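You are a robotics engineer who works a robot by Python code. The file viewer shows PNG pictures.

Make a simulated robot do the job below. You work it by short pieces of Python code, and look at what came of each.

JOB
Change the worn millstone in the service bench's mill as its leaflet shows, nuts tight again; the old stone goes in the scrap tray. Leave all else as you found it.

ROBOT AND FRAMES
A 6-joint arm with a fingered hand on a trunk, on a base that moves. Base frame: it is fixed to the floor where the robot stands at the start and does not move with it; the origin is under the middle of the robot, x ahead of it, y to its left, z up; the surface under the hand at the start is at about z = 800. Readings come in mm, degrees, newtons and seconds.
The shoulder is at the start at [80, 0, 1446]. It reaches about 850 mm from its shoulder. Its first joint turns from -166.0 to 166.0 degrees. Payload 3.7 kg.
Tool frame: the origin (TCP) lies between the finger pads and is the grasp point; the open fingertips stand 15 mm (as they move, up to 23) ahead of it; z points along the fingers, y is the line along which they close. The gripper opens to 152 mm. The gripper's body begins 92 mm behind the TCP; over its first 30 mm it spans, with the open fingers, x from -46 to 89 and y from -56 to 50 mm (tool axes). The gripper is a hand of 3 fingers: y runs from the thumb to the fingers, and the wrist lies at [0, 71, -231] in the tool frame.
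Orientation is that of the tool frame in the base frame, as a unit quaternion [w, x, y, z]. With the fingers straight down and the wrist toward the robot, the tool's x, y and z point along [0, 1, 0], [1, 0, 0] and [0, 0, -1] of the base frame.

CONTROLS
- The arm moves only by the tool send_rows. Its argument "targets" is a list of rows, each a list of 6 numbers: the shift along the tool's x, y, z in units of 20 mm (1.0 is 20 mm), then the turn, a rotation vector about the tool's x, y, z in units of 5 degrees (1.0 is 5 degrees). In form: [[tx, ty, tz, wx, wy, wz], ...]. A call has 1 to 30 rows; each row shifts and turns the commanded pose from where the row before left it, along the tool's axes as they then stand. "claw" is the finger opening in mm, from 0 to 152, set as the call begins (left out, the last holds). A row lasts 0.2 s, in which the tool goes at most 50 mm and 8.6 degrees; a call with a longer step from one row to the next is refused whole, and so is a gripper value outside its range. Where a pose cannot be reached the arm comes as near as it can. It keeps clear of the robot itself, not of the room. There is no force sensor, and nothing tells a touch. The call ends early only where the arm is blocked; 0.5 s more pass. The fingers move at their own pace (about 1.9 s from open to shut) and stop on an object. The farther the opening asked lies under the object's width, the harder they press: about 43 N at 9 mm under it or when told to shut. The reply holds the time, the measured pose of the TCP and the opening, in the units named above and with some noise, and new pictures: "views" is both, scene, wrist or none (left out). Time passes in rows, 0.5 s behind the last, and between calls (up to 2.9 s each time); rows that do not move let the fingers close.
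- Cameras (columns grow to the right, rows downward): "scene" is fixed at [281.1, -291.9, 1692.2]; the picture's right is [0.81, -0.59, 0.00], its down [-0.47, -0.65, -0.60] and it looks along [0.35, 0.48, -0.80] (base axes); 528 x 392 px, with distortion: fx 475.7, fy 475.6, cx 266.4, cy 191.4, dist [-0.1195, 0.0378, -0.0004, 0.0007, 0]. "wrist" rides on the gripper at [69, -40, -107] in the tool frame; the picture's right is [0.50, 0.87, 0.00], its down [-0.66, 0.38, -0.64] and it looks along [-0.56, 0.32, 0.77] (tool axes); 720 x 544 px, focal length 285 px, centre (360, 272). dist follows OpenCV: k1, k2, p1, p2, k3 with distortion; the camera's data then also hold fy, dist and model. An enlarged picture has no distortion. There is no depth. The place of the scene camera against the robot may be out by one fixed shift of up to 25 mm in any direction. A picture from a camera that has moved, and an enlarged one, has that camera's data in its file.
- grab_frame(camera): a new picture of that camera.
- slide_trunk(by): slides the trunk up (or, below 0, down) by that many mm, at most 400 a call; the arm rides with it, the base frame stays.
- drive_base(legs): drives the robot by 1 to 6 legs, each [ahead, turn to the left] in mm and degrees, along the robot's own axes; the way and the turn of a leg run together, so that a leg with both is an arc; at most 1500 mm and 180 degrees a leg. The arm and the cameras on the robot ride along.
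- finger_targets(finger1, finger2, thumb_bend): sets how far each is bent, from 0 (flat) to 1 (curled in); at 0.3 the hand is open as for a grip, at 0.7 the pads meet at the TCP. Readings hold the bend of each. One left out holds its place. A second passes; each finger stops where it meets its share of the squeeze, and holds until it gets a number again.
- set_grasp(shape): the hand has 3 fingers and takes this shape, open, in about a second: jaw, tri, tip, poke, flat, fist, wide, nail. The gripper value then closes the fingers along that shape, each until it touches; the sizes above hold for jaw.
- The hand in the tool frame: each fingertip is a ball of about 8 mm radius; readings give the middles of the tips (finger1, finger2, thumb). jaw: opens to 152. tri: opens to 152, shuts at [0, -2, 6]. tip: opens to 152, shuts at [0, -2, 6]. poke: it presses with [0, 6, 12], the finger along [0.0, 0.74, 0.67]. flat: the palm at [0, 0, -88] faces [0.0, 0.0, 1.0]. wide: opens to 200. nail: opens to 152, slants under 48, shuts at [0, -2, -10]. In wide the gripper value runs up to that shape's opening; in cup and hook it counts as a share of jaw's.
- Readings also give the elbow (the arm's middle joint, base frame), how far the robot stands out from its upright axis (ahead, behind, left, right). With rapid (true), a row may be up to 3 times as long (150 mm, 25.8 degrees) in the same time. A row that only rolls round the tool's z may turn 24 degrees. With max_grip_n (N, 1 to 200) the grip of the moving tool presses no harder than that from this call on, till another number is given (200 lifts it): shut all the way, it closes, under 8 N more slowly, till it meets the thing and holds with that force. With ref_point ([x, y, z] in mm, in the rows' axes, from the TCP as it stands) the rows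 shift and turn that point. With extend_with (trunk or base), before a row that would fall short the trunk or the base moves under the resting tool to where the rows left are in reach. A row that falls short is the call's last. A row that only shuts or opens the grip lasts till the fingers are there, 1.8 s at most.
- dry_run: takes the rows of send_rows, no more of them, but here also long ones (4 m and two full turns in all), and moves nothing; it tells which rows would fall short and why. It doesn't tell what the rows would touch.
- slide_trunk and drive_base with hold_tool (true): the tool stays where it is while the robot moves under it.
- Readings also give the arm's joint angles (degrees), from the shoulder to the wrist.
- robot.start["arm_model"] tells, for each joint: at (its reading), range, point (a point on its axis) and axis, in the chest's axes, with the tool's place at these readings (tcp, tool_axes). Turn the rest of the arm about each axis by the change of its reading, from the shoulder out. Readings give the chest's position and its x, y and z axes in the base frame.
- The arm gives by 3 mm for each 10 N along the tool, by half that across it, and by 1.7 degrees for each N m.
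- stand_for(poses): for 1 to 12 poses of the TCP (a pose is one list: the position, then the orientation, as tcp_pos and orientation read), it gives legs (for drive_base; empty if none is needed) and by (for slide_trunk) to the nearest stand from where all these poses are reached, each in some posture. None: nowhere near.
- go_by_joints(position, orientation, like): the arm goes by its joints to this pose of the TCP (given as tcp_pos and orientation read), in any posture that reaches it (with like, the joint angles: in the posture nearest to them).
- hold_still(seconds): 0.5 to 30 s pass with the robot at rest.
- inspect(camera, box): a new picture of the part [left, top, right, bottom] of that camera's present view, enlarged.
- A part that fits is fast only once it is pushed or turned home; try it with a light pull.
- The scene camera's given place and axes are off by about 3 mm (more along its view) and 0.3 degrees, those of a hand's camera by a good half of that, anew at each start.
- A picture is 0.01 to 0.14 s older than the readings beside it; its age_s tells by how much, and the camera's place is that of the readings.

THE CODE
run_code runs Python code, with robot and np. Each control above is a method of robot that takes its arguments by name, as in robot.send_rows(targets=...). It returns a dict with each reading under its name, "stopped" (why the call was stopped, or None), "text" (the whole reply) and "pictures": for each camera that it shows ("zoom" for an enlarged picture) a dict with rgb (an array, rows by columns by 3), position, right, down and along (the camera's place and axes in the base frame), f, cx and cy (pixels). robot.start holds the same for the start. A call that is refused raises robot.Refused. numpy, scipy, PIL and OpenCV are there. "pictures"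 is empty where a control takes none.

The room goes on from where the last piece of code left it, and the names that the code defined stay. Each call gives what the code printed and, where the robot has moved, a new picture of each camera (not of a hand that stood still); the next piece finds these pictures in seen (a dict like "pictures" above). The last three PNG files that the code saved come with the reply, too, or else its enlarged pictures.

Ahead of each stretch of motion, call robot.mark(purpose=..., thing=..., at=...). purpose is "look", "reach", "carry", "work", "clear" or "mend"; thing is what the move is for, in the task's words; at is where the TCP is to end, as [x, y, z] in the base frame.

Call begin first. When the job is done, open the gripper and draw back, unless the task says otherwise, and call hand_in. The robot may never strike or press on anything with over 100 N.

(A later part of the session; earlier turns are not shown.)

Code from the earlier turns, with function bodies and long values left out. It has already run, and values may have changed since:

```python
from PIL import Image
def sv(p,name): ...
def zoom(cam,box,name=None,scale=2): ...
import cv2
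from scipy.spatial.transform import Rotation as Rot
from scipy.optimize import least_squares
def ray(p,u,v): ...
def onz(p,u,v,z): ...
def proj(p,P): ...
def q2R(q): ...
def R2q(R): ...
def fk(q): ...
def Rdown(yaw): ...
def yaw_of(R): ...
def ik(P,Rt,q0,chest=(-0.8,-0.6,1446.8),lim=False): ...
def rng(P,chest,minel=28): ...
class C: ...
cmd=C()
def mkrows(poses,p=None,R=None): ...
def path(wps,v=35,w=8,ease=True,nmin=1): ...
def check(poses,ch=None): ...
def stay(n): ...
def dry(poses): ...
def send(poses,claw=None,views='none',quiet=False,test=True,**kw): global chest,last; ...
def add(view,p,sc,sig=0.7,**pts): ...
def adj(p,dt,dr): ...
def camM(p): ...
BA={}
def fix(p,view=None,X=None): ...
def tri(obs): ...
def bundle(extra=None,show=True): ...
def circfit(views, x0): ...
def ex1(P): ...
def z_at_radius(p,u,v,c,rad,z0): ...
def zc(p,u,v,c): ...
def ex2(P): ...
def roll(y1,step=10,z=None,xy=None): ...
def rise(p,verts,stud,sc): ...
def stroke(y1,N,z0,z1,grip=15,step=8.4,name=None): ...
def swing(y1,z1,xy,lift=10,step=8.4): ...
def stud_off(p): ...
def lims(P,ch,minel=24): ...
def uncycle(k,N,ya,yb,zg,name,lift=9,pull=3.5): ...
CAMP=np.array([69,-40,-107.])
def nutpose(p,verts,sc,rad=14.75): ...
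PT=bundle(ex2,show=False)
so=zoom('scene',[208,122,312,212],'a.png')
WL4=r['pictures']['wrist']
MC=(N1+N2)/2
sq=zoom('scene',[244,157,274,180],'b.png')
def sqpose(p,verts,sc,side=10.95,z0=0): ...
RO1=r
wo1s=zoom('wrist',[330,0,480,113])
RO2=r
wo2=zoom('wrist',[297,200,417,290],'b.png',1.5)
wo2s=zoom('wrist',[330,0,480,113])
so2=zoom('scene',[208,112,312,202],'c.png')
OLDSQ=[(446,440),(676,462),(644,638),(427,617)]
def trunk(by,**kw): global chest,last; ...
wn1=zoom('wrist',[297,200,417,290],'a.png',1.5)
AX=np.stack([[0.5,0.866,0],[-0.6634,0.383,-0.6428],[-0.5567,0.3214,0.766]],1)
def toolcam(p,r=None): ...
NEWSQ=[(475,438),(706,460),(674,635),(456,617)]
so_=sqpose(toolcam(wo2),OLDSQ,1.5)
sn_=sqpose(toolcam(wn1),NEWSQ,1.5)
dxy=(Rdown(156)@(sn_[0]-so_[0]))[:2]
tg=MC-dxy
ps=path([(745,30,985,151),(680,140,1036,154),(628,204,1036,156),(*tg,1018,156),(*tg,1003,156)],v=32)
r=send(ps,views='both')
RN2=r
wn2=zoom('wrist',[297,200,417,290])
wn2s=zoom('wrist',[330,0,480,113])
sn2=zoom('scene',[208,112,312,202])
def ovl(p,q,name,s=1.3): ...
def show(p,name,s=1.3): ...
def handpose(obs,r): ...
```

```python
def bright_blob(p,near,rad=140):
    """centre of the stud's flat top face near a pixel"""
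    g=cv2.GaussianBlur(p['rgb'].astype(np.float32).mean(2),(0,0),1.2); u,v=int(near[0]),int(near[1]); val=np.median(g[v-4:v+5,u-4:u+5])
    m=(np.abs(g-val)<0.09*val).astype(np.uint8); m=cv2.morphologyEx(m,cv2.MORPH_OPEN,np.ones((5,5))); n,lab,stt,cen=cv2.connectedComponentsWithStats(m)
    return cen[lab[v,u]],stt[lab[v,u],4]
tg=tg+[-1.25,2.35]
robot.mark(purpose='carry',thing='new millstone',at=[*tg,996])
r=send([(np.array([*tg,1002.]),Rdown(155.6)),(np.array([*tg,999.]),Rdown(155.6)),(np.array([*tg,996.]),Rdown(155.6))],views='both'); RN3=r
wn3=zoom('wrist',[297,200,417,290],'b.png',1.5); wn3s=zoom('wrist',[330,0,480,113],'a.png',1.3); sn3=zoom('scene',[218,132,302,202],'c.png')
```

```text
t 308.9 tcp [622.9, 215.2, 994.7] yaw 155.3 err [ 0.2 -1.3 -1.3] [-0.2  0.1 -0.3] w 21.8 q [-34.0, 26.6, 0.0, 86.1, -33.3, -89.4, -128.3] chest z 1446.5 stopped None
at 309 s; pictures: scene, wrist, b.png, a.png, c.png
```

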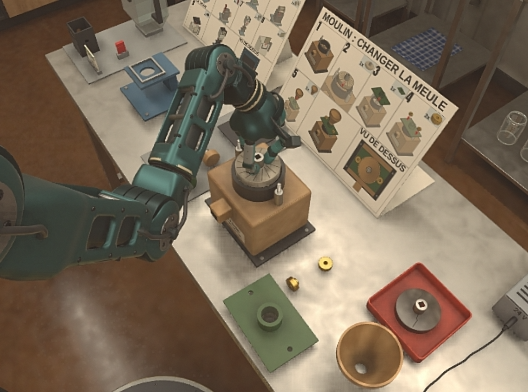

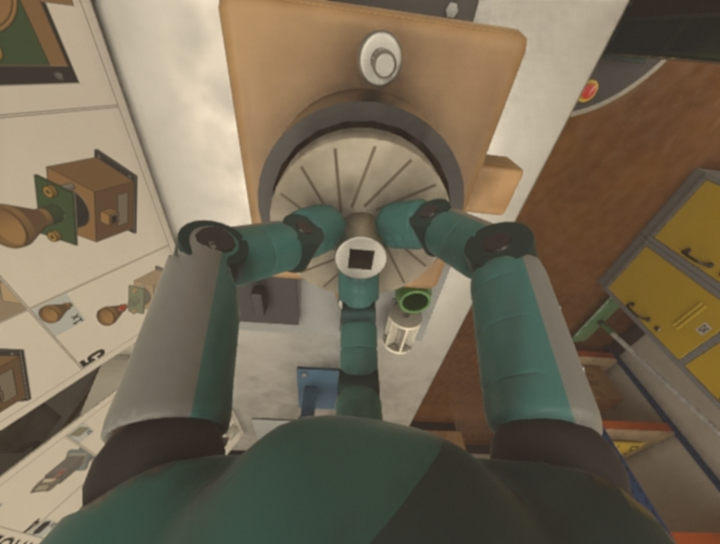

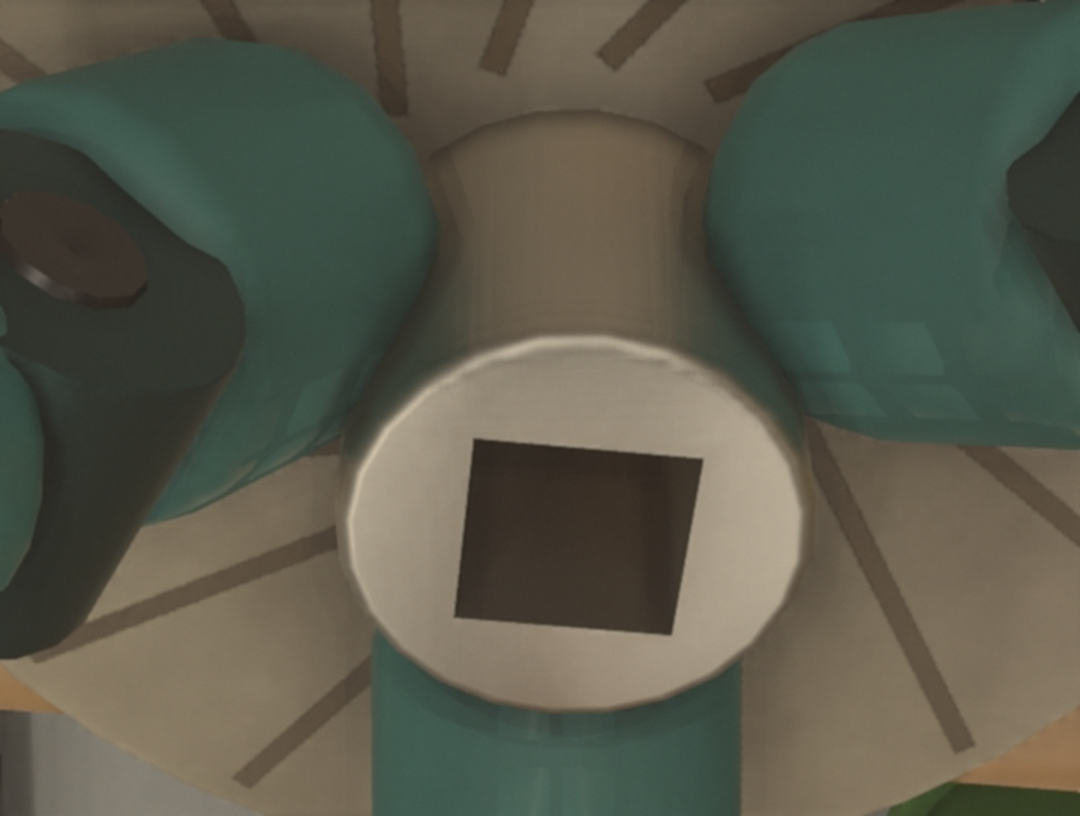

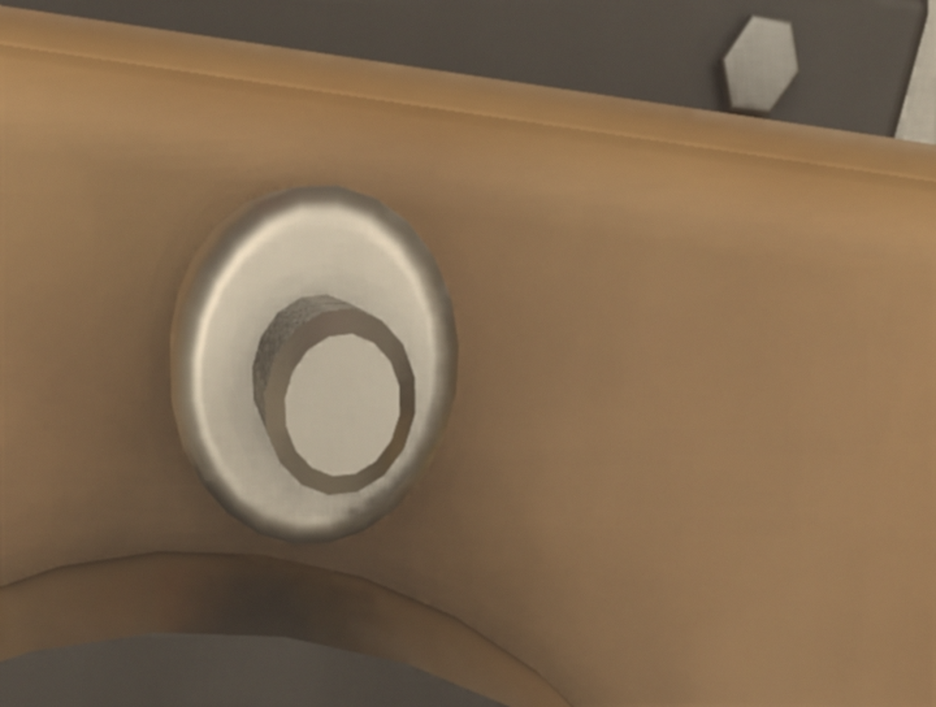

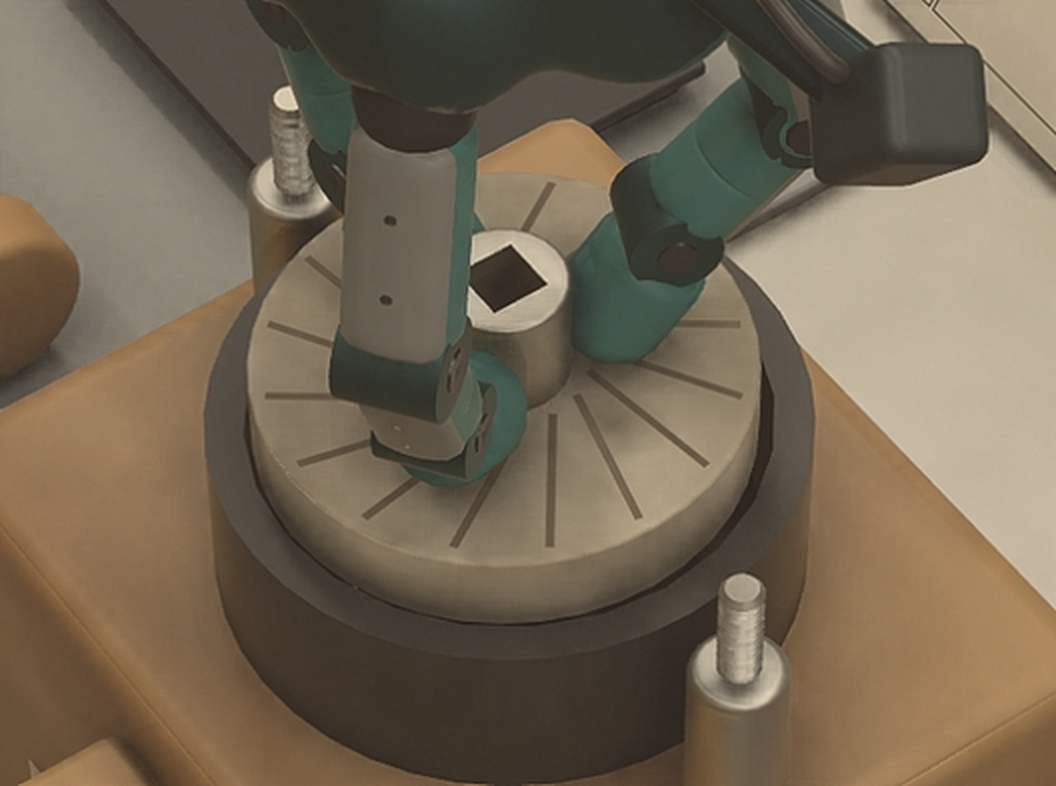

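```python
sn_=sqpose(toolcam(wn3),[(473,437),(703,459),(672,635),(453,617)],1.5); print(sn_)
T,Rr,x=handpose([(wn3s,342/1.3,405/1.3,PT['stud1']),(wn3s,761/1.3,64/1.3,PT['boltB'])],RN3)
hubw=T+Rr@(sn_[0]+[0,0,38]); print(T,x,hubw,yaw_of(Rr))
F=fix(sn3); print('scene hub',zc(F,506/2,278/2,MC),onz(F,506/2,278/2,968.6+RN3['tcp_pos'][2]-964.1))
```

```text
(array([ 2.32, -0.94, -8.57]), np.float64(-23.74))
[622.997 216.279 994.326] [ 0.097  1.079 -0.374  0.15  -0.078 -0.034] [622.855 213.743 964.899] 155.31276984283198
scene hub (array([ 622.5,  213.7, 1002.3]), np.float64(0.1)) [623.998 215.895 999.2  ]
at 309 s; pictures: none, as the robot has not moved
```

```python
tg=tg+[0,-0.9]
robot.mark(purpose='carry',thing='new millstone',at=[*tg,964])
r=send([(np.array([*tg,z]),Rdown(155.8)) for z in (995.5,994,992,990,988,986.5)],views='wrist'); RN4=r
wn4=zoom('wrist',[297,200,417,290],'b.png',1.5); wn4s=zoom('wrist',[330,0,480,113],'a.png',1.3); sn4=zoom('scene',[218,132,302,202],'c.png')
```

```text
t 310.6 tcp [623.3, 214.2, 984.3] yaw 155.3 err [ 0.6 -1.4 -2.2] [-0.2  0.3 -0.5] w 22.2 q [-33.9, 26.1, 0.0, 84.9, -33.3, -88.0, -127.4] chest z 1446.5 stopped None
at 311 s; pictures: scene, wrist, b.png, a.png, c.png
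```

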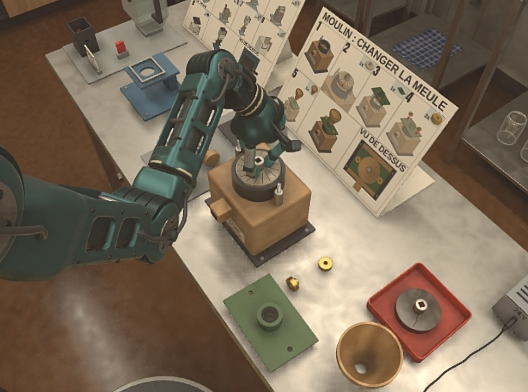

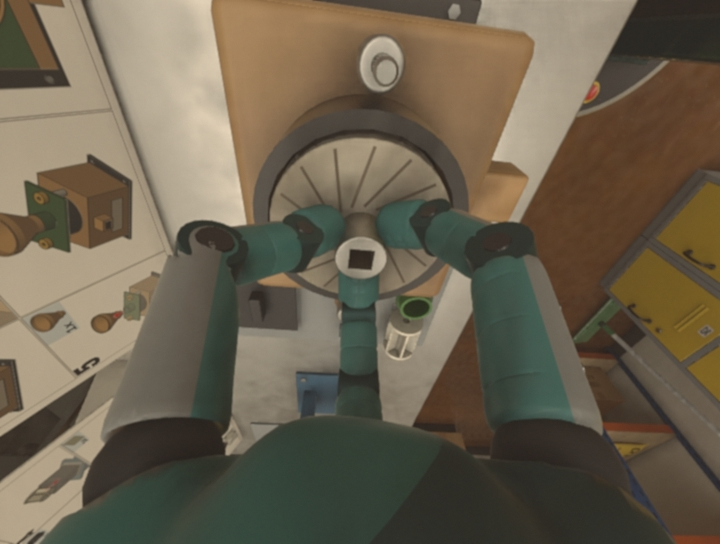

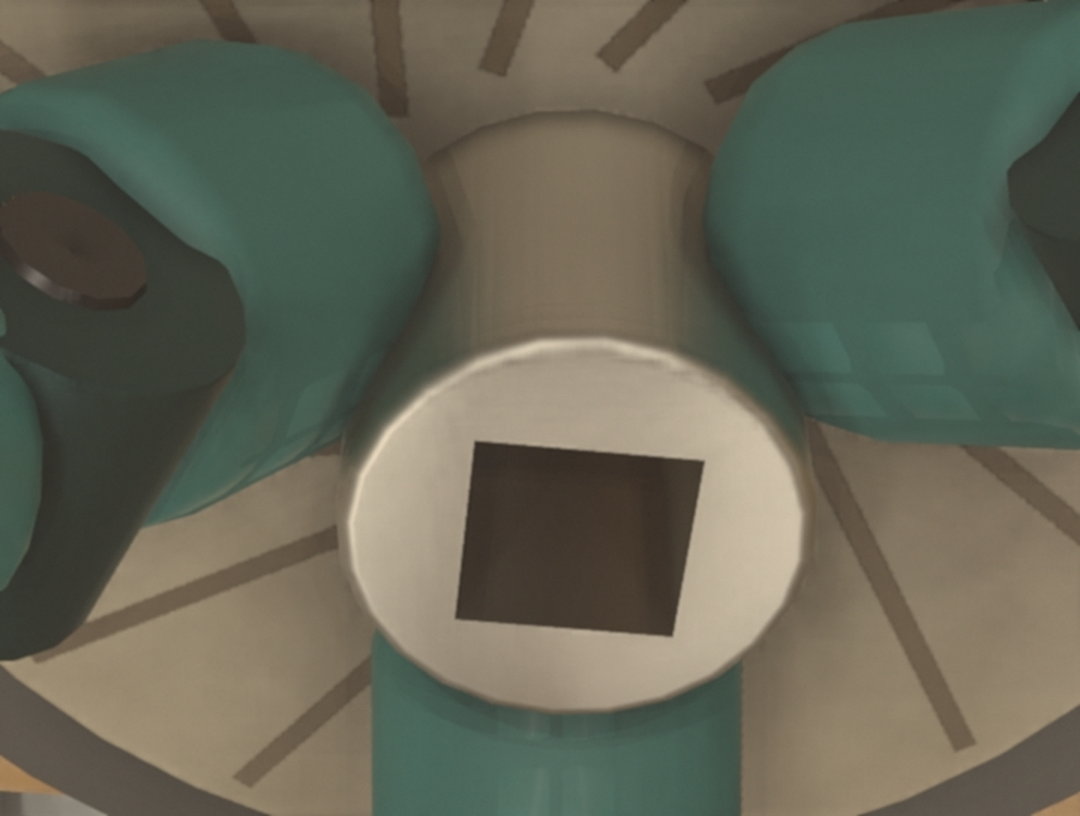

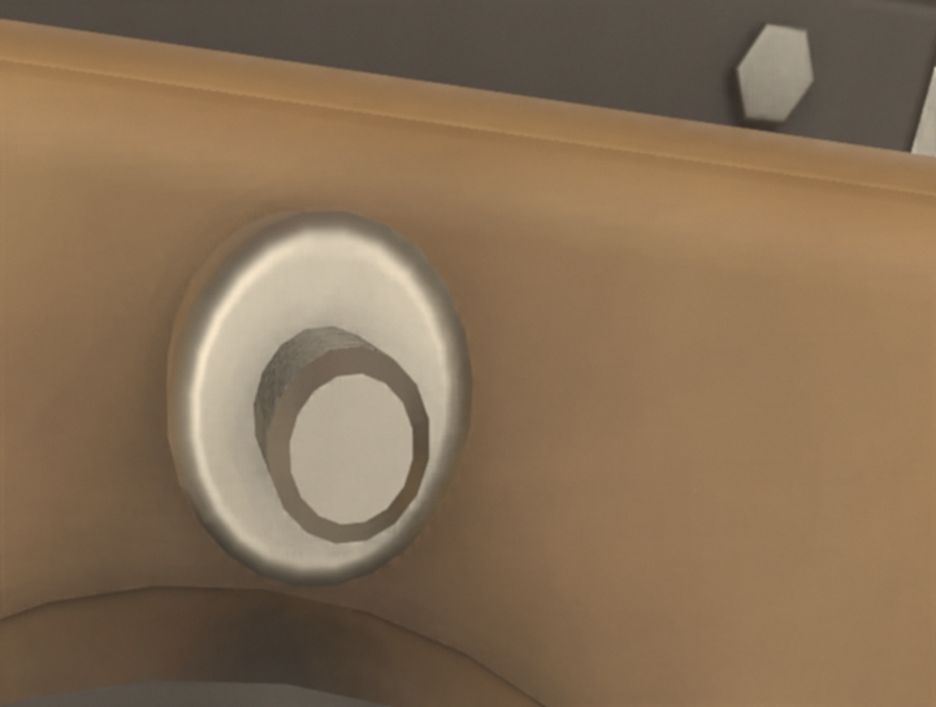

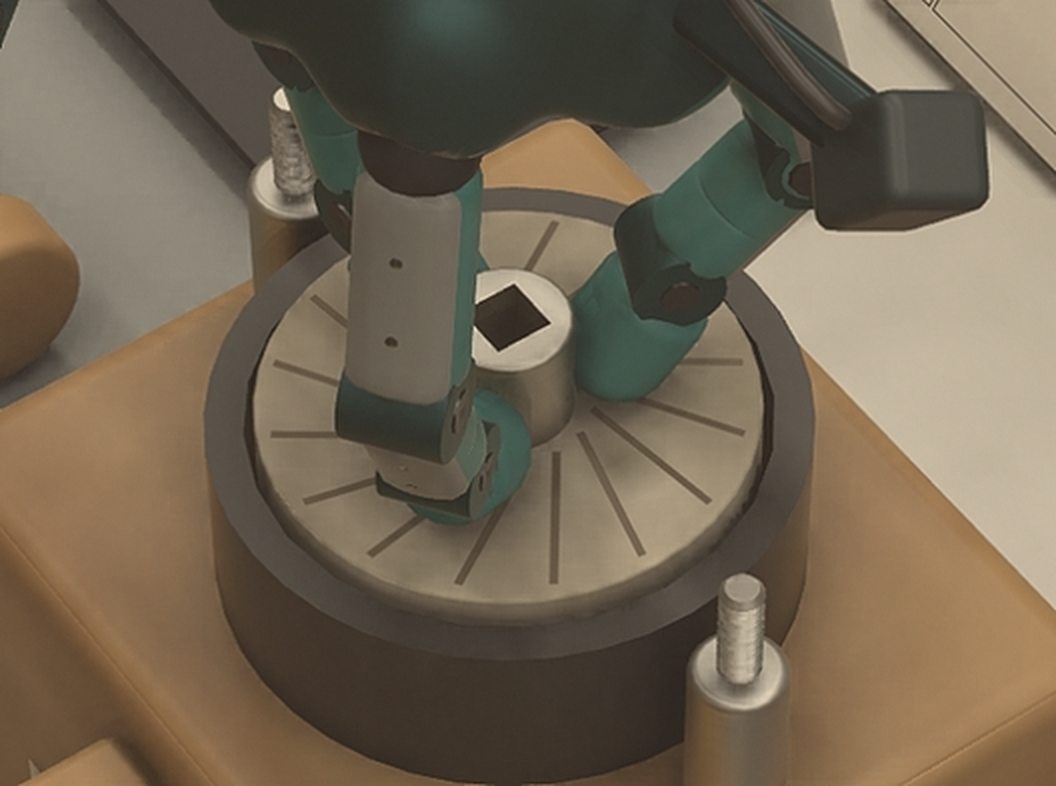

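```python
r=send([(np.array([*tg,z]),Rdown(155.8)) for z in (983,978.5,974,970,967,964.5,962.5)],views='wrist'); RN5=r
wn5=zoom('wrist',[297,200,417,290],'b.png',1.5); sn5=zoom('scene',[208,122,312,212],'c.png')
ovl(so,sn5,'a.png',2)
```

```text
t 312.5 tcp [623.0, 213.9, 961.6] yaw 155.5 err [ 0.3 -1.7 -0.9] [-0.2  0.3 -0.3] w 22.2 q [-33.9, 25.5, 0.0, 80.9, -33.4, -84.1, -124.9] chest z 1446.5 stopped None
at 312 s; pictures: scene, wrist, b.png, c.png, a.png
```

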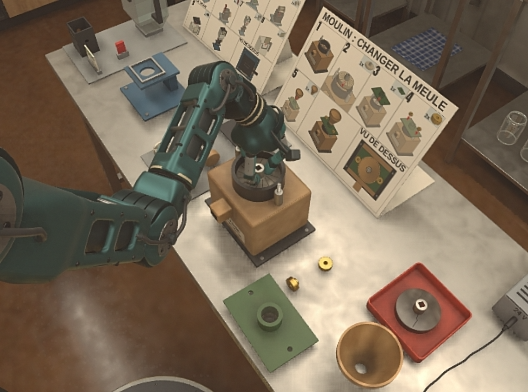

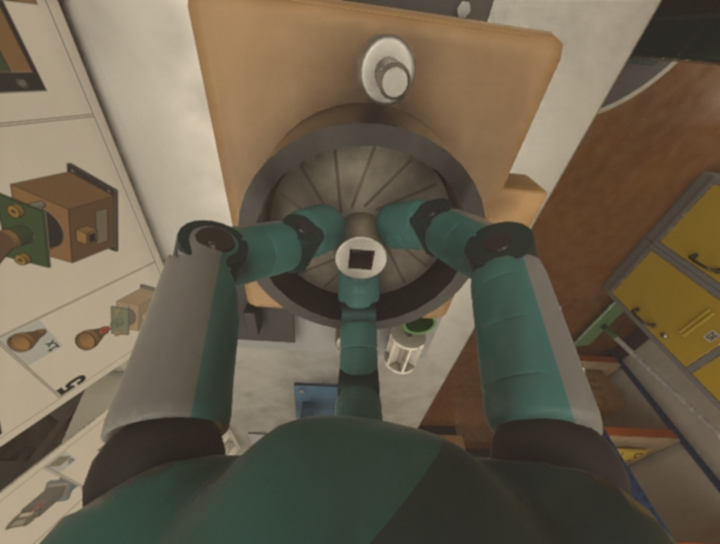

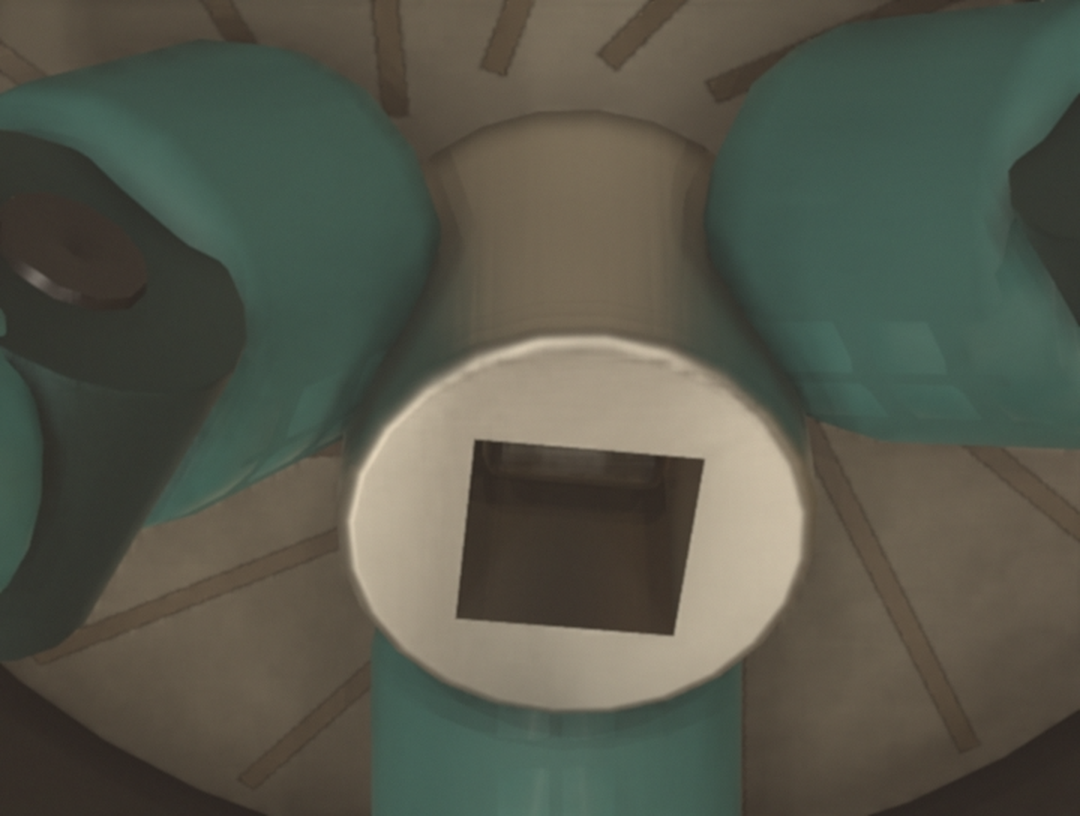

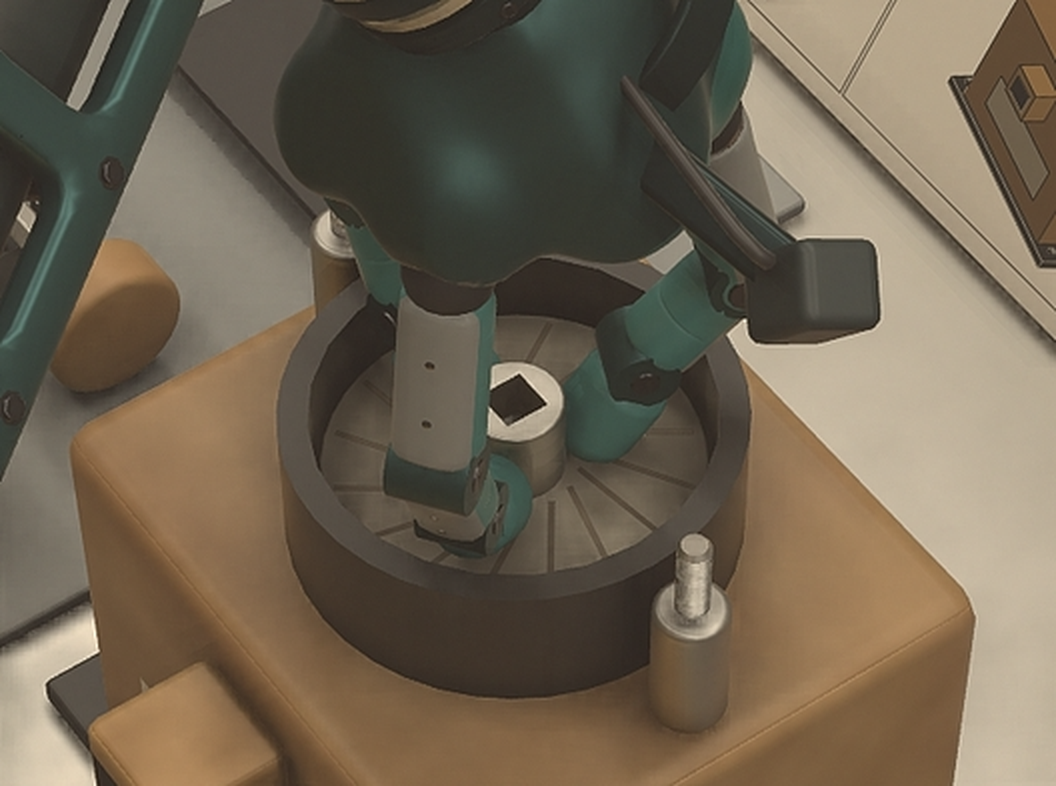

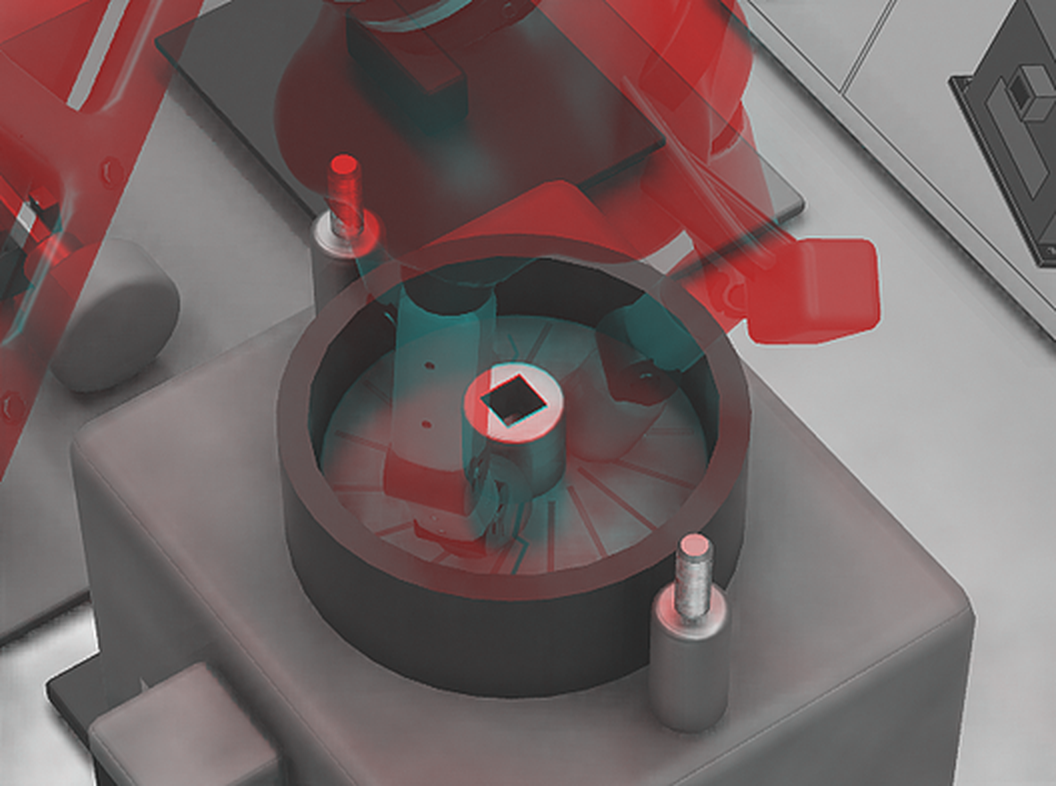

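```python
r=send([(np.array([*tg,z]),Rdown(155.8)) for z in (961,959.5)])
sn6=zoom('scene',[244,157,274,180]); ovl(sq,sn6,'a.png',2)
robot.mark(purpose='clear',thing='new millstone',at=[*tg,1015])
r=send(stay(1),claw=35)
r=send(path([(*tg,985,155.8),(tg[0]-3,tg[1]-6,1018,155)],v=22),views='both')
sn7=zoom('scene',[208,122,312,212],'b.png'); w11=zoom('wrist',[240,90,480,310],'c.png')
```

```text
t 313.4 tcp [623.0, 213.8, 961.5] yaw 155.3 err [ 0.3 -1.8  2. ] [ 0.1  0.1 -0.5] w 22.3 q [-33.9, 25.4, 0.0, 80.8, -33.5, -83.9, -124.8] chest z 1446.4 stopped None
t 314.9 tcp [623.5, 213.5, 962.0] yaw 155.3 err [ 0.8 -2.1  2.5] [-0.  -0.2 -0.5] w 37.1 q [-33.8, 25.4, 0.0, 80.9, -33.5, -83.8, -124.6] chest z 1446.4 stopped None
t 316.2 tcp [621.1, 207.4, 1016.5] yaw 154.9 err [ 1.4 -2.2 -1.5] [-0.1  0.2 -0.1] w 35.9 q [-33.4, 26.8, 0.0, 90.8, -33.3, -93.4, -130.9] chest z 1445.2 stopped None
at 316 s; pictures: scene, wrist, a.png, b.png, c.png
```

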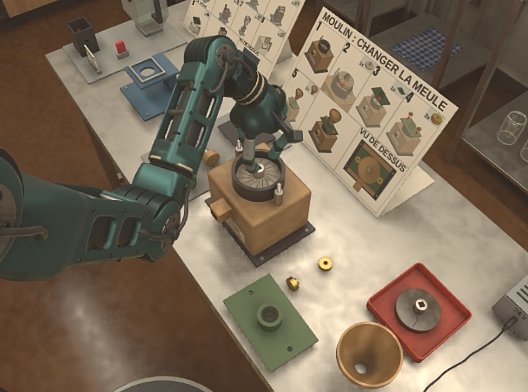

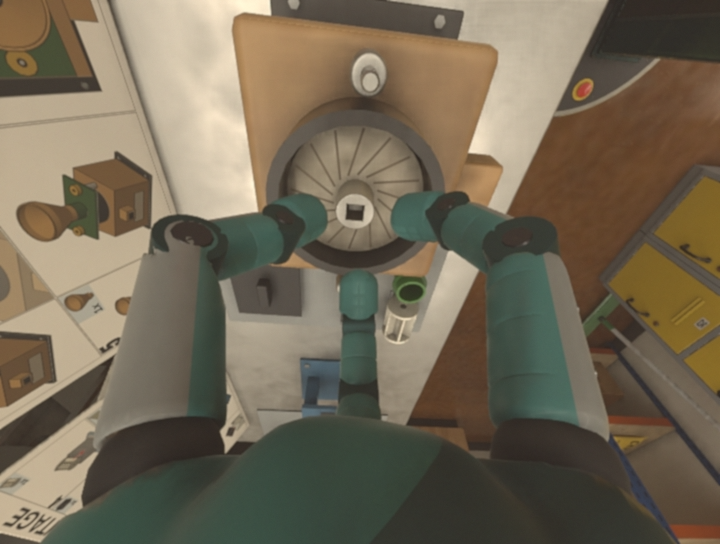

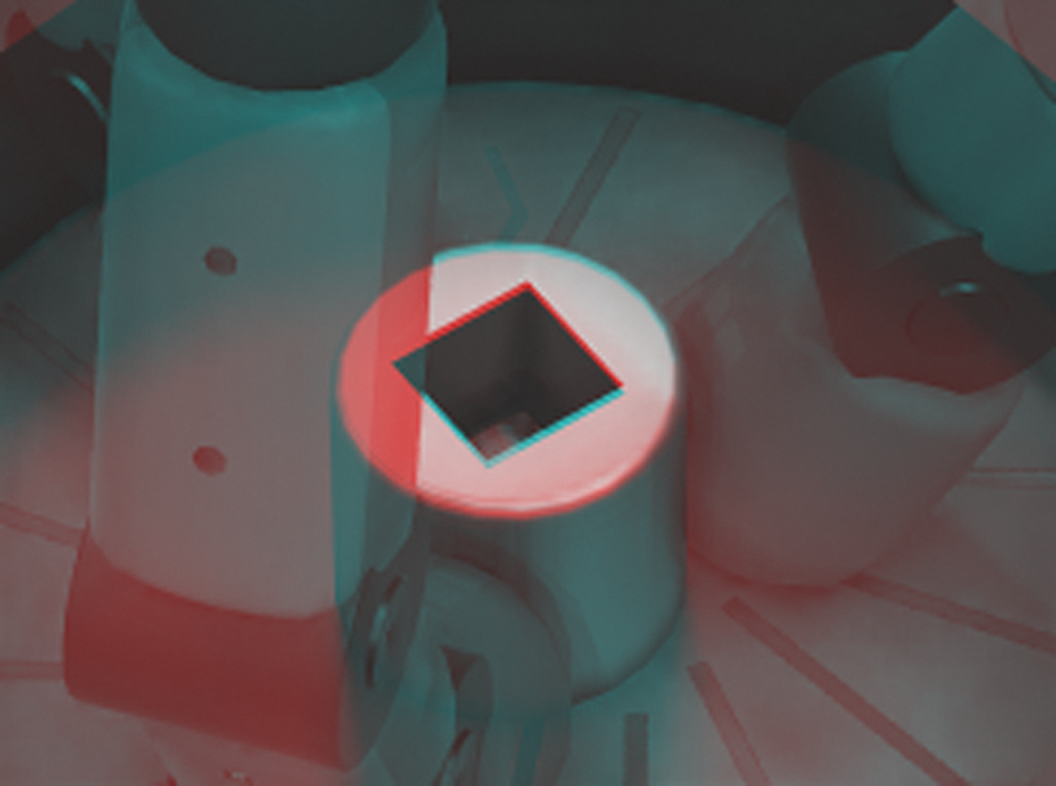

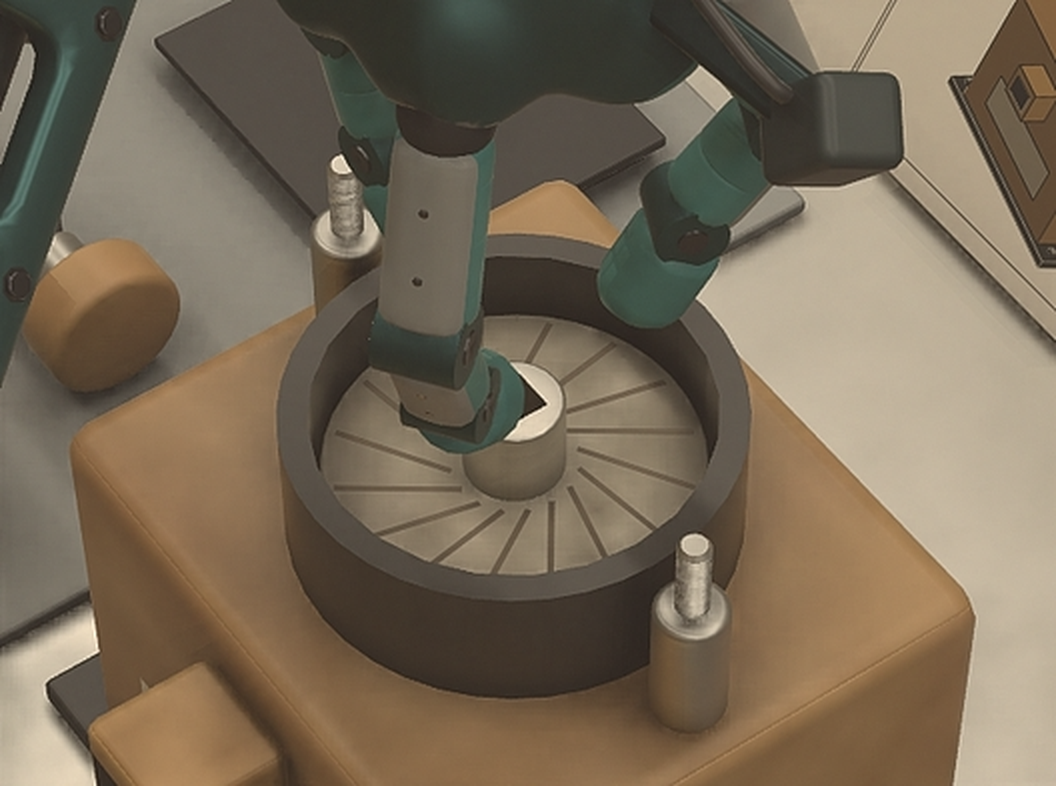

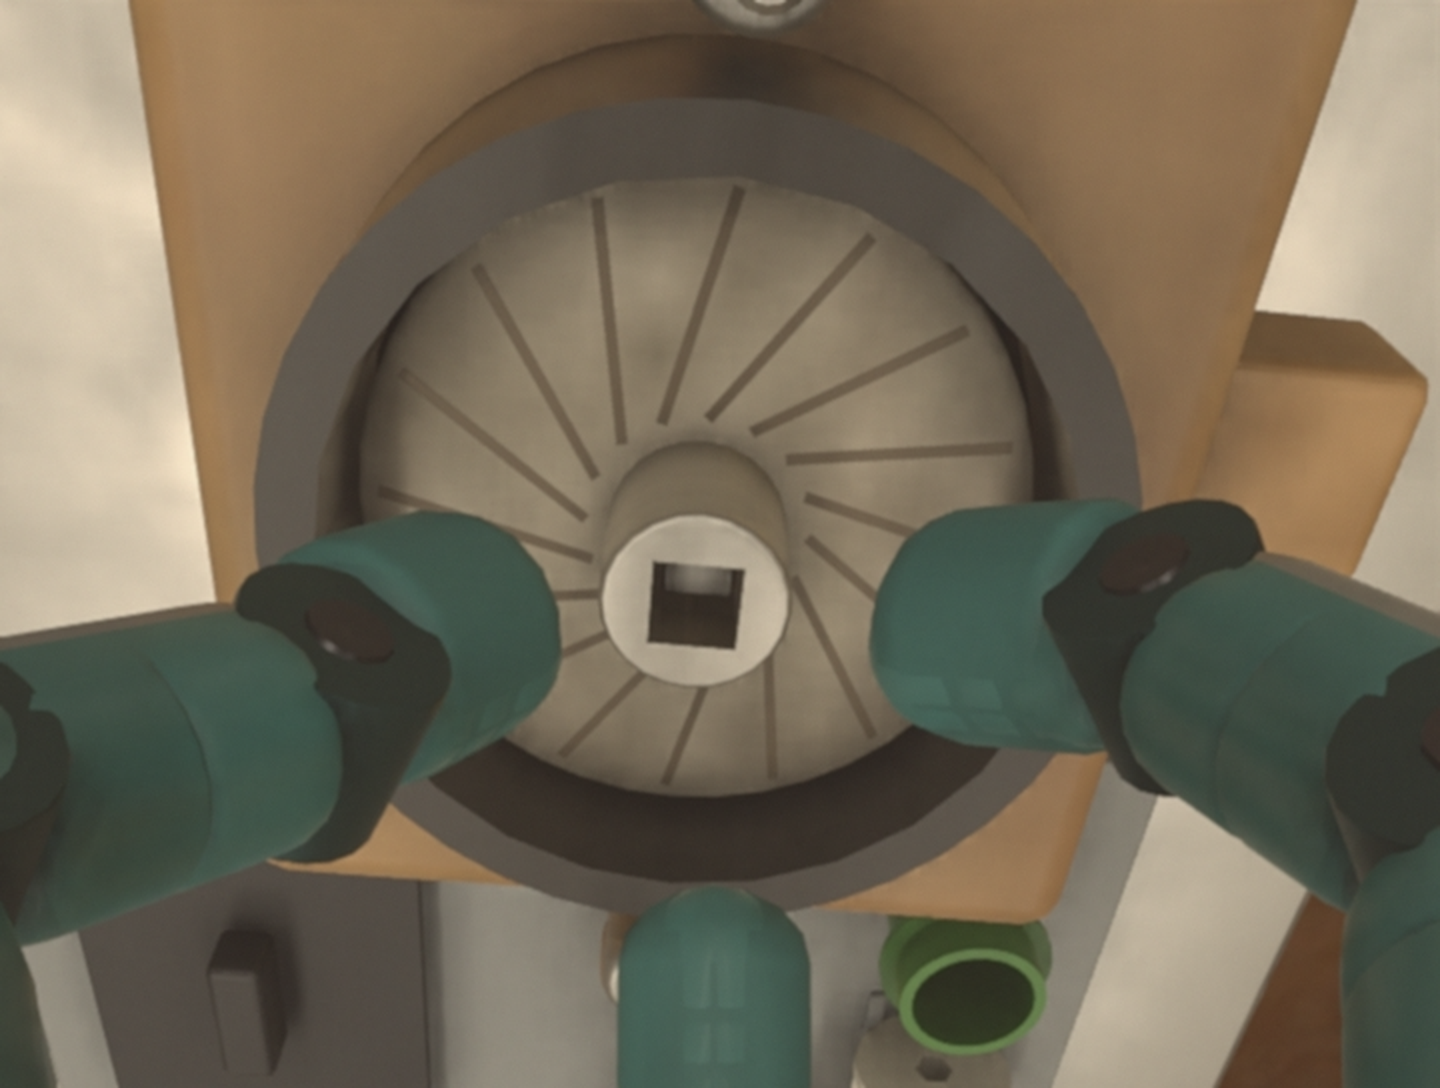

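```python
cmd.p=cmd.p+[0.7,-1.5,-1.3]
LP=np.array([490.6,-4.5])
ps=path([(590,130,1022,153),(510,18,965,150),(491,-4.5,885,150),(*LP,862,150)],v=38)+[(np.array([*LP,z]),Rdown(150)) for z in (850,843,841.5)]
robot.mark(purpose='reach',thing='lid',at=[*LP,841.5])
r=send(ps,claw=64,views='both')
sq2=zoom('scene',[244,157,274,180]); ovl(sq,sq2,'a.png',2)
ovl(WL4,r['pictures']['wrist'],'b.png')
```

```text
t 319.4 tcp [489.9, -3.9, 843.6] yaw 149.7 err [-0.7  0.6  2.1] [-0.3  0.2 -0.3] w 64.3 q [-8.0, -10.2, 0.0, 101.4, -27.3, -60.9, -135.1] chest z 1445.2 stopped None
at 319 s; pictures: scene, wrist, a.png, b.png
```

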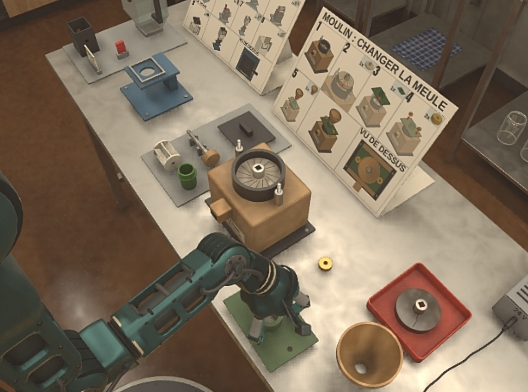

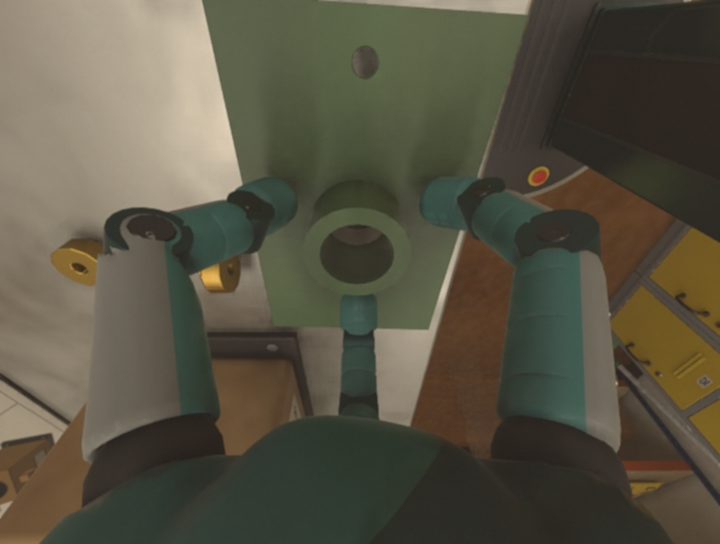

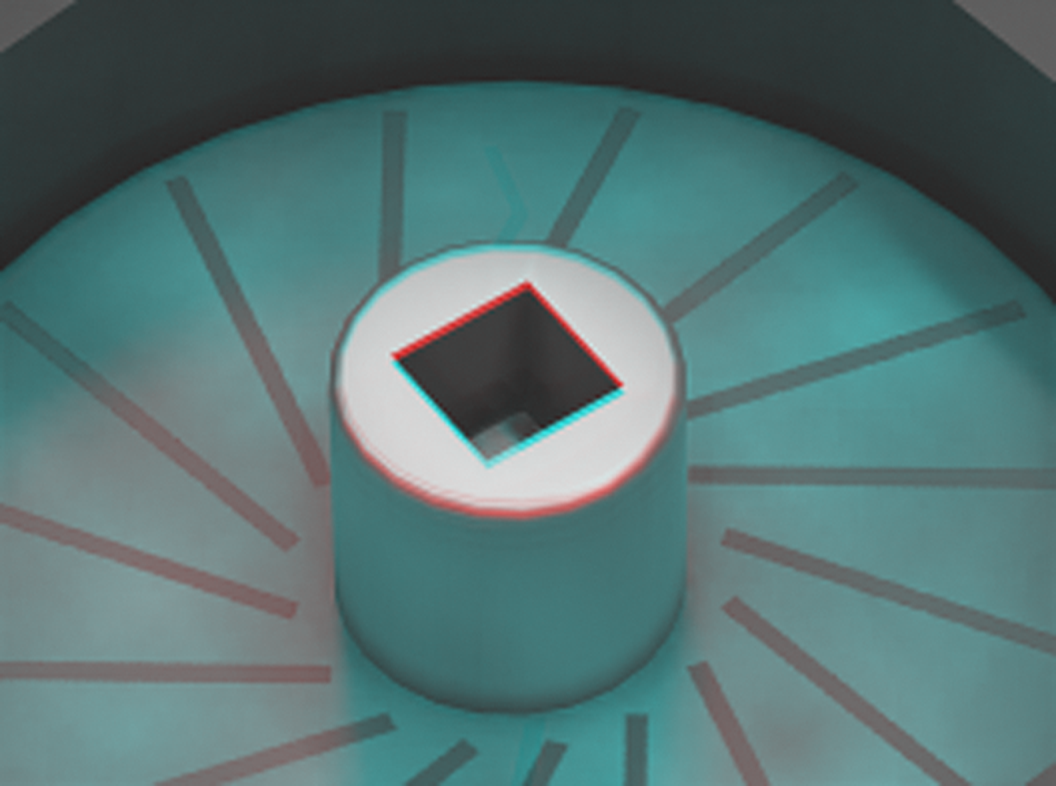

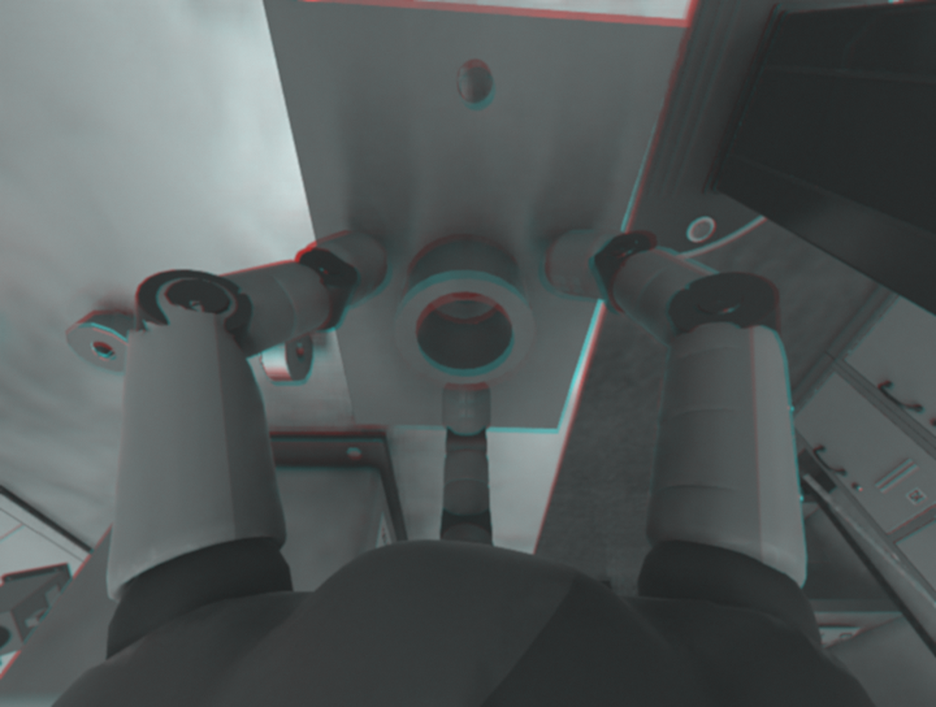

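```python
LP=LP+[-0.4,-1.9]
r=send([(np.array([*LP,839.5]),Rdown(150))],quiet=True)
r=send(stay(1),claw=35,max_grip_n=30,views='wrist'); print(r['fingertips'])
LT=MC+[0.0,-0.3]
ps=[(np.array([*LP,z]),Rdown(150)) for z in (845,857)]
c0=cmd.p.copy(); cmd.p=ps[-1][0]
ps+=path([(493,-5,930,150),(520,20,1040,151),(604,160,1058,152),(*LT,1052,152.5),(*LT,1036,152.5)],v=32); cmd.p=c0
robot.mark(purpose='carry',thing='lid',at=[*LT,1036])
r=send(ps,views='both'); RL5=r
wl5=zoom('wrist',[180,0,540,272],'a.png',1.5); wl5b=zoom('wrist',[240,200,480,345],'b.png',1.5)
sl5=zoom('scene',[205,110,325,215],'c.png')
```

```text
t 321.8 tcp [489.9, -5.8, 840.4] yaw 149.7 err [-0.3  0.6  0.9] [-0.3  0.2 -0.3] w 46.2 q [-7.5, -10.3, 0.0, 100.9, -27.2, -60.2, -135.3] chest z 1446.0 stopped None
[[24.5, 14.3, 4.2], [-24.6, 14.0, 4.5], [0.1, -28.6, 5.3]]
t 325.8 tcp [624.2, 217.1, 1036.6] yaw 152.3 err [1.7 3.7 0.6] [ 0.   0.  -0.2] w 46.3 q [-34.3, 29.4, 0.0, 90.8, -34.9, -97.1, -129.7] chest z 1446.0 stopped None
at 326 s; pictures: scene, wrist, a.png, b.png, c.png
```

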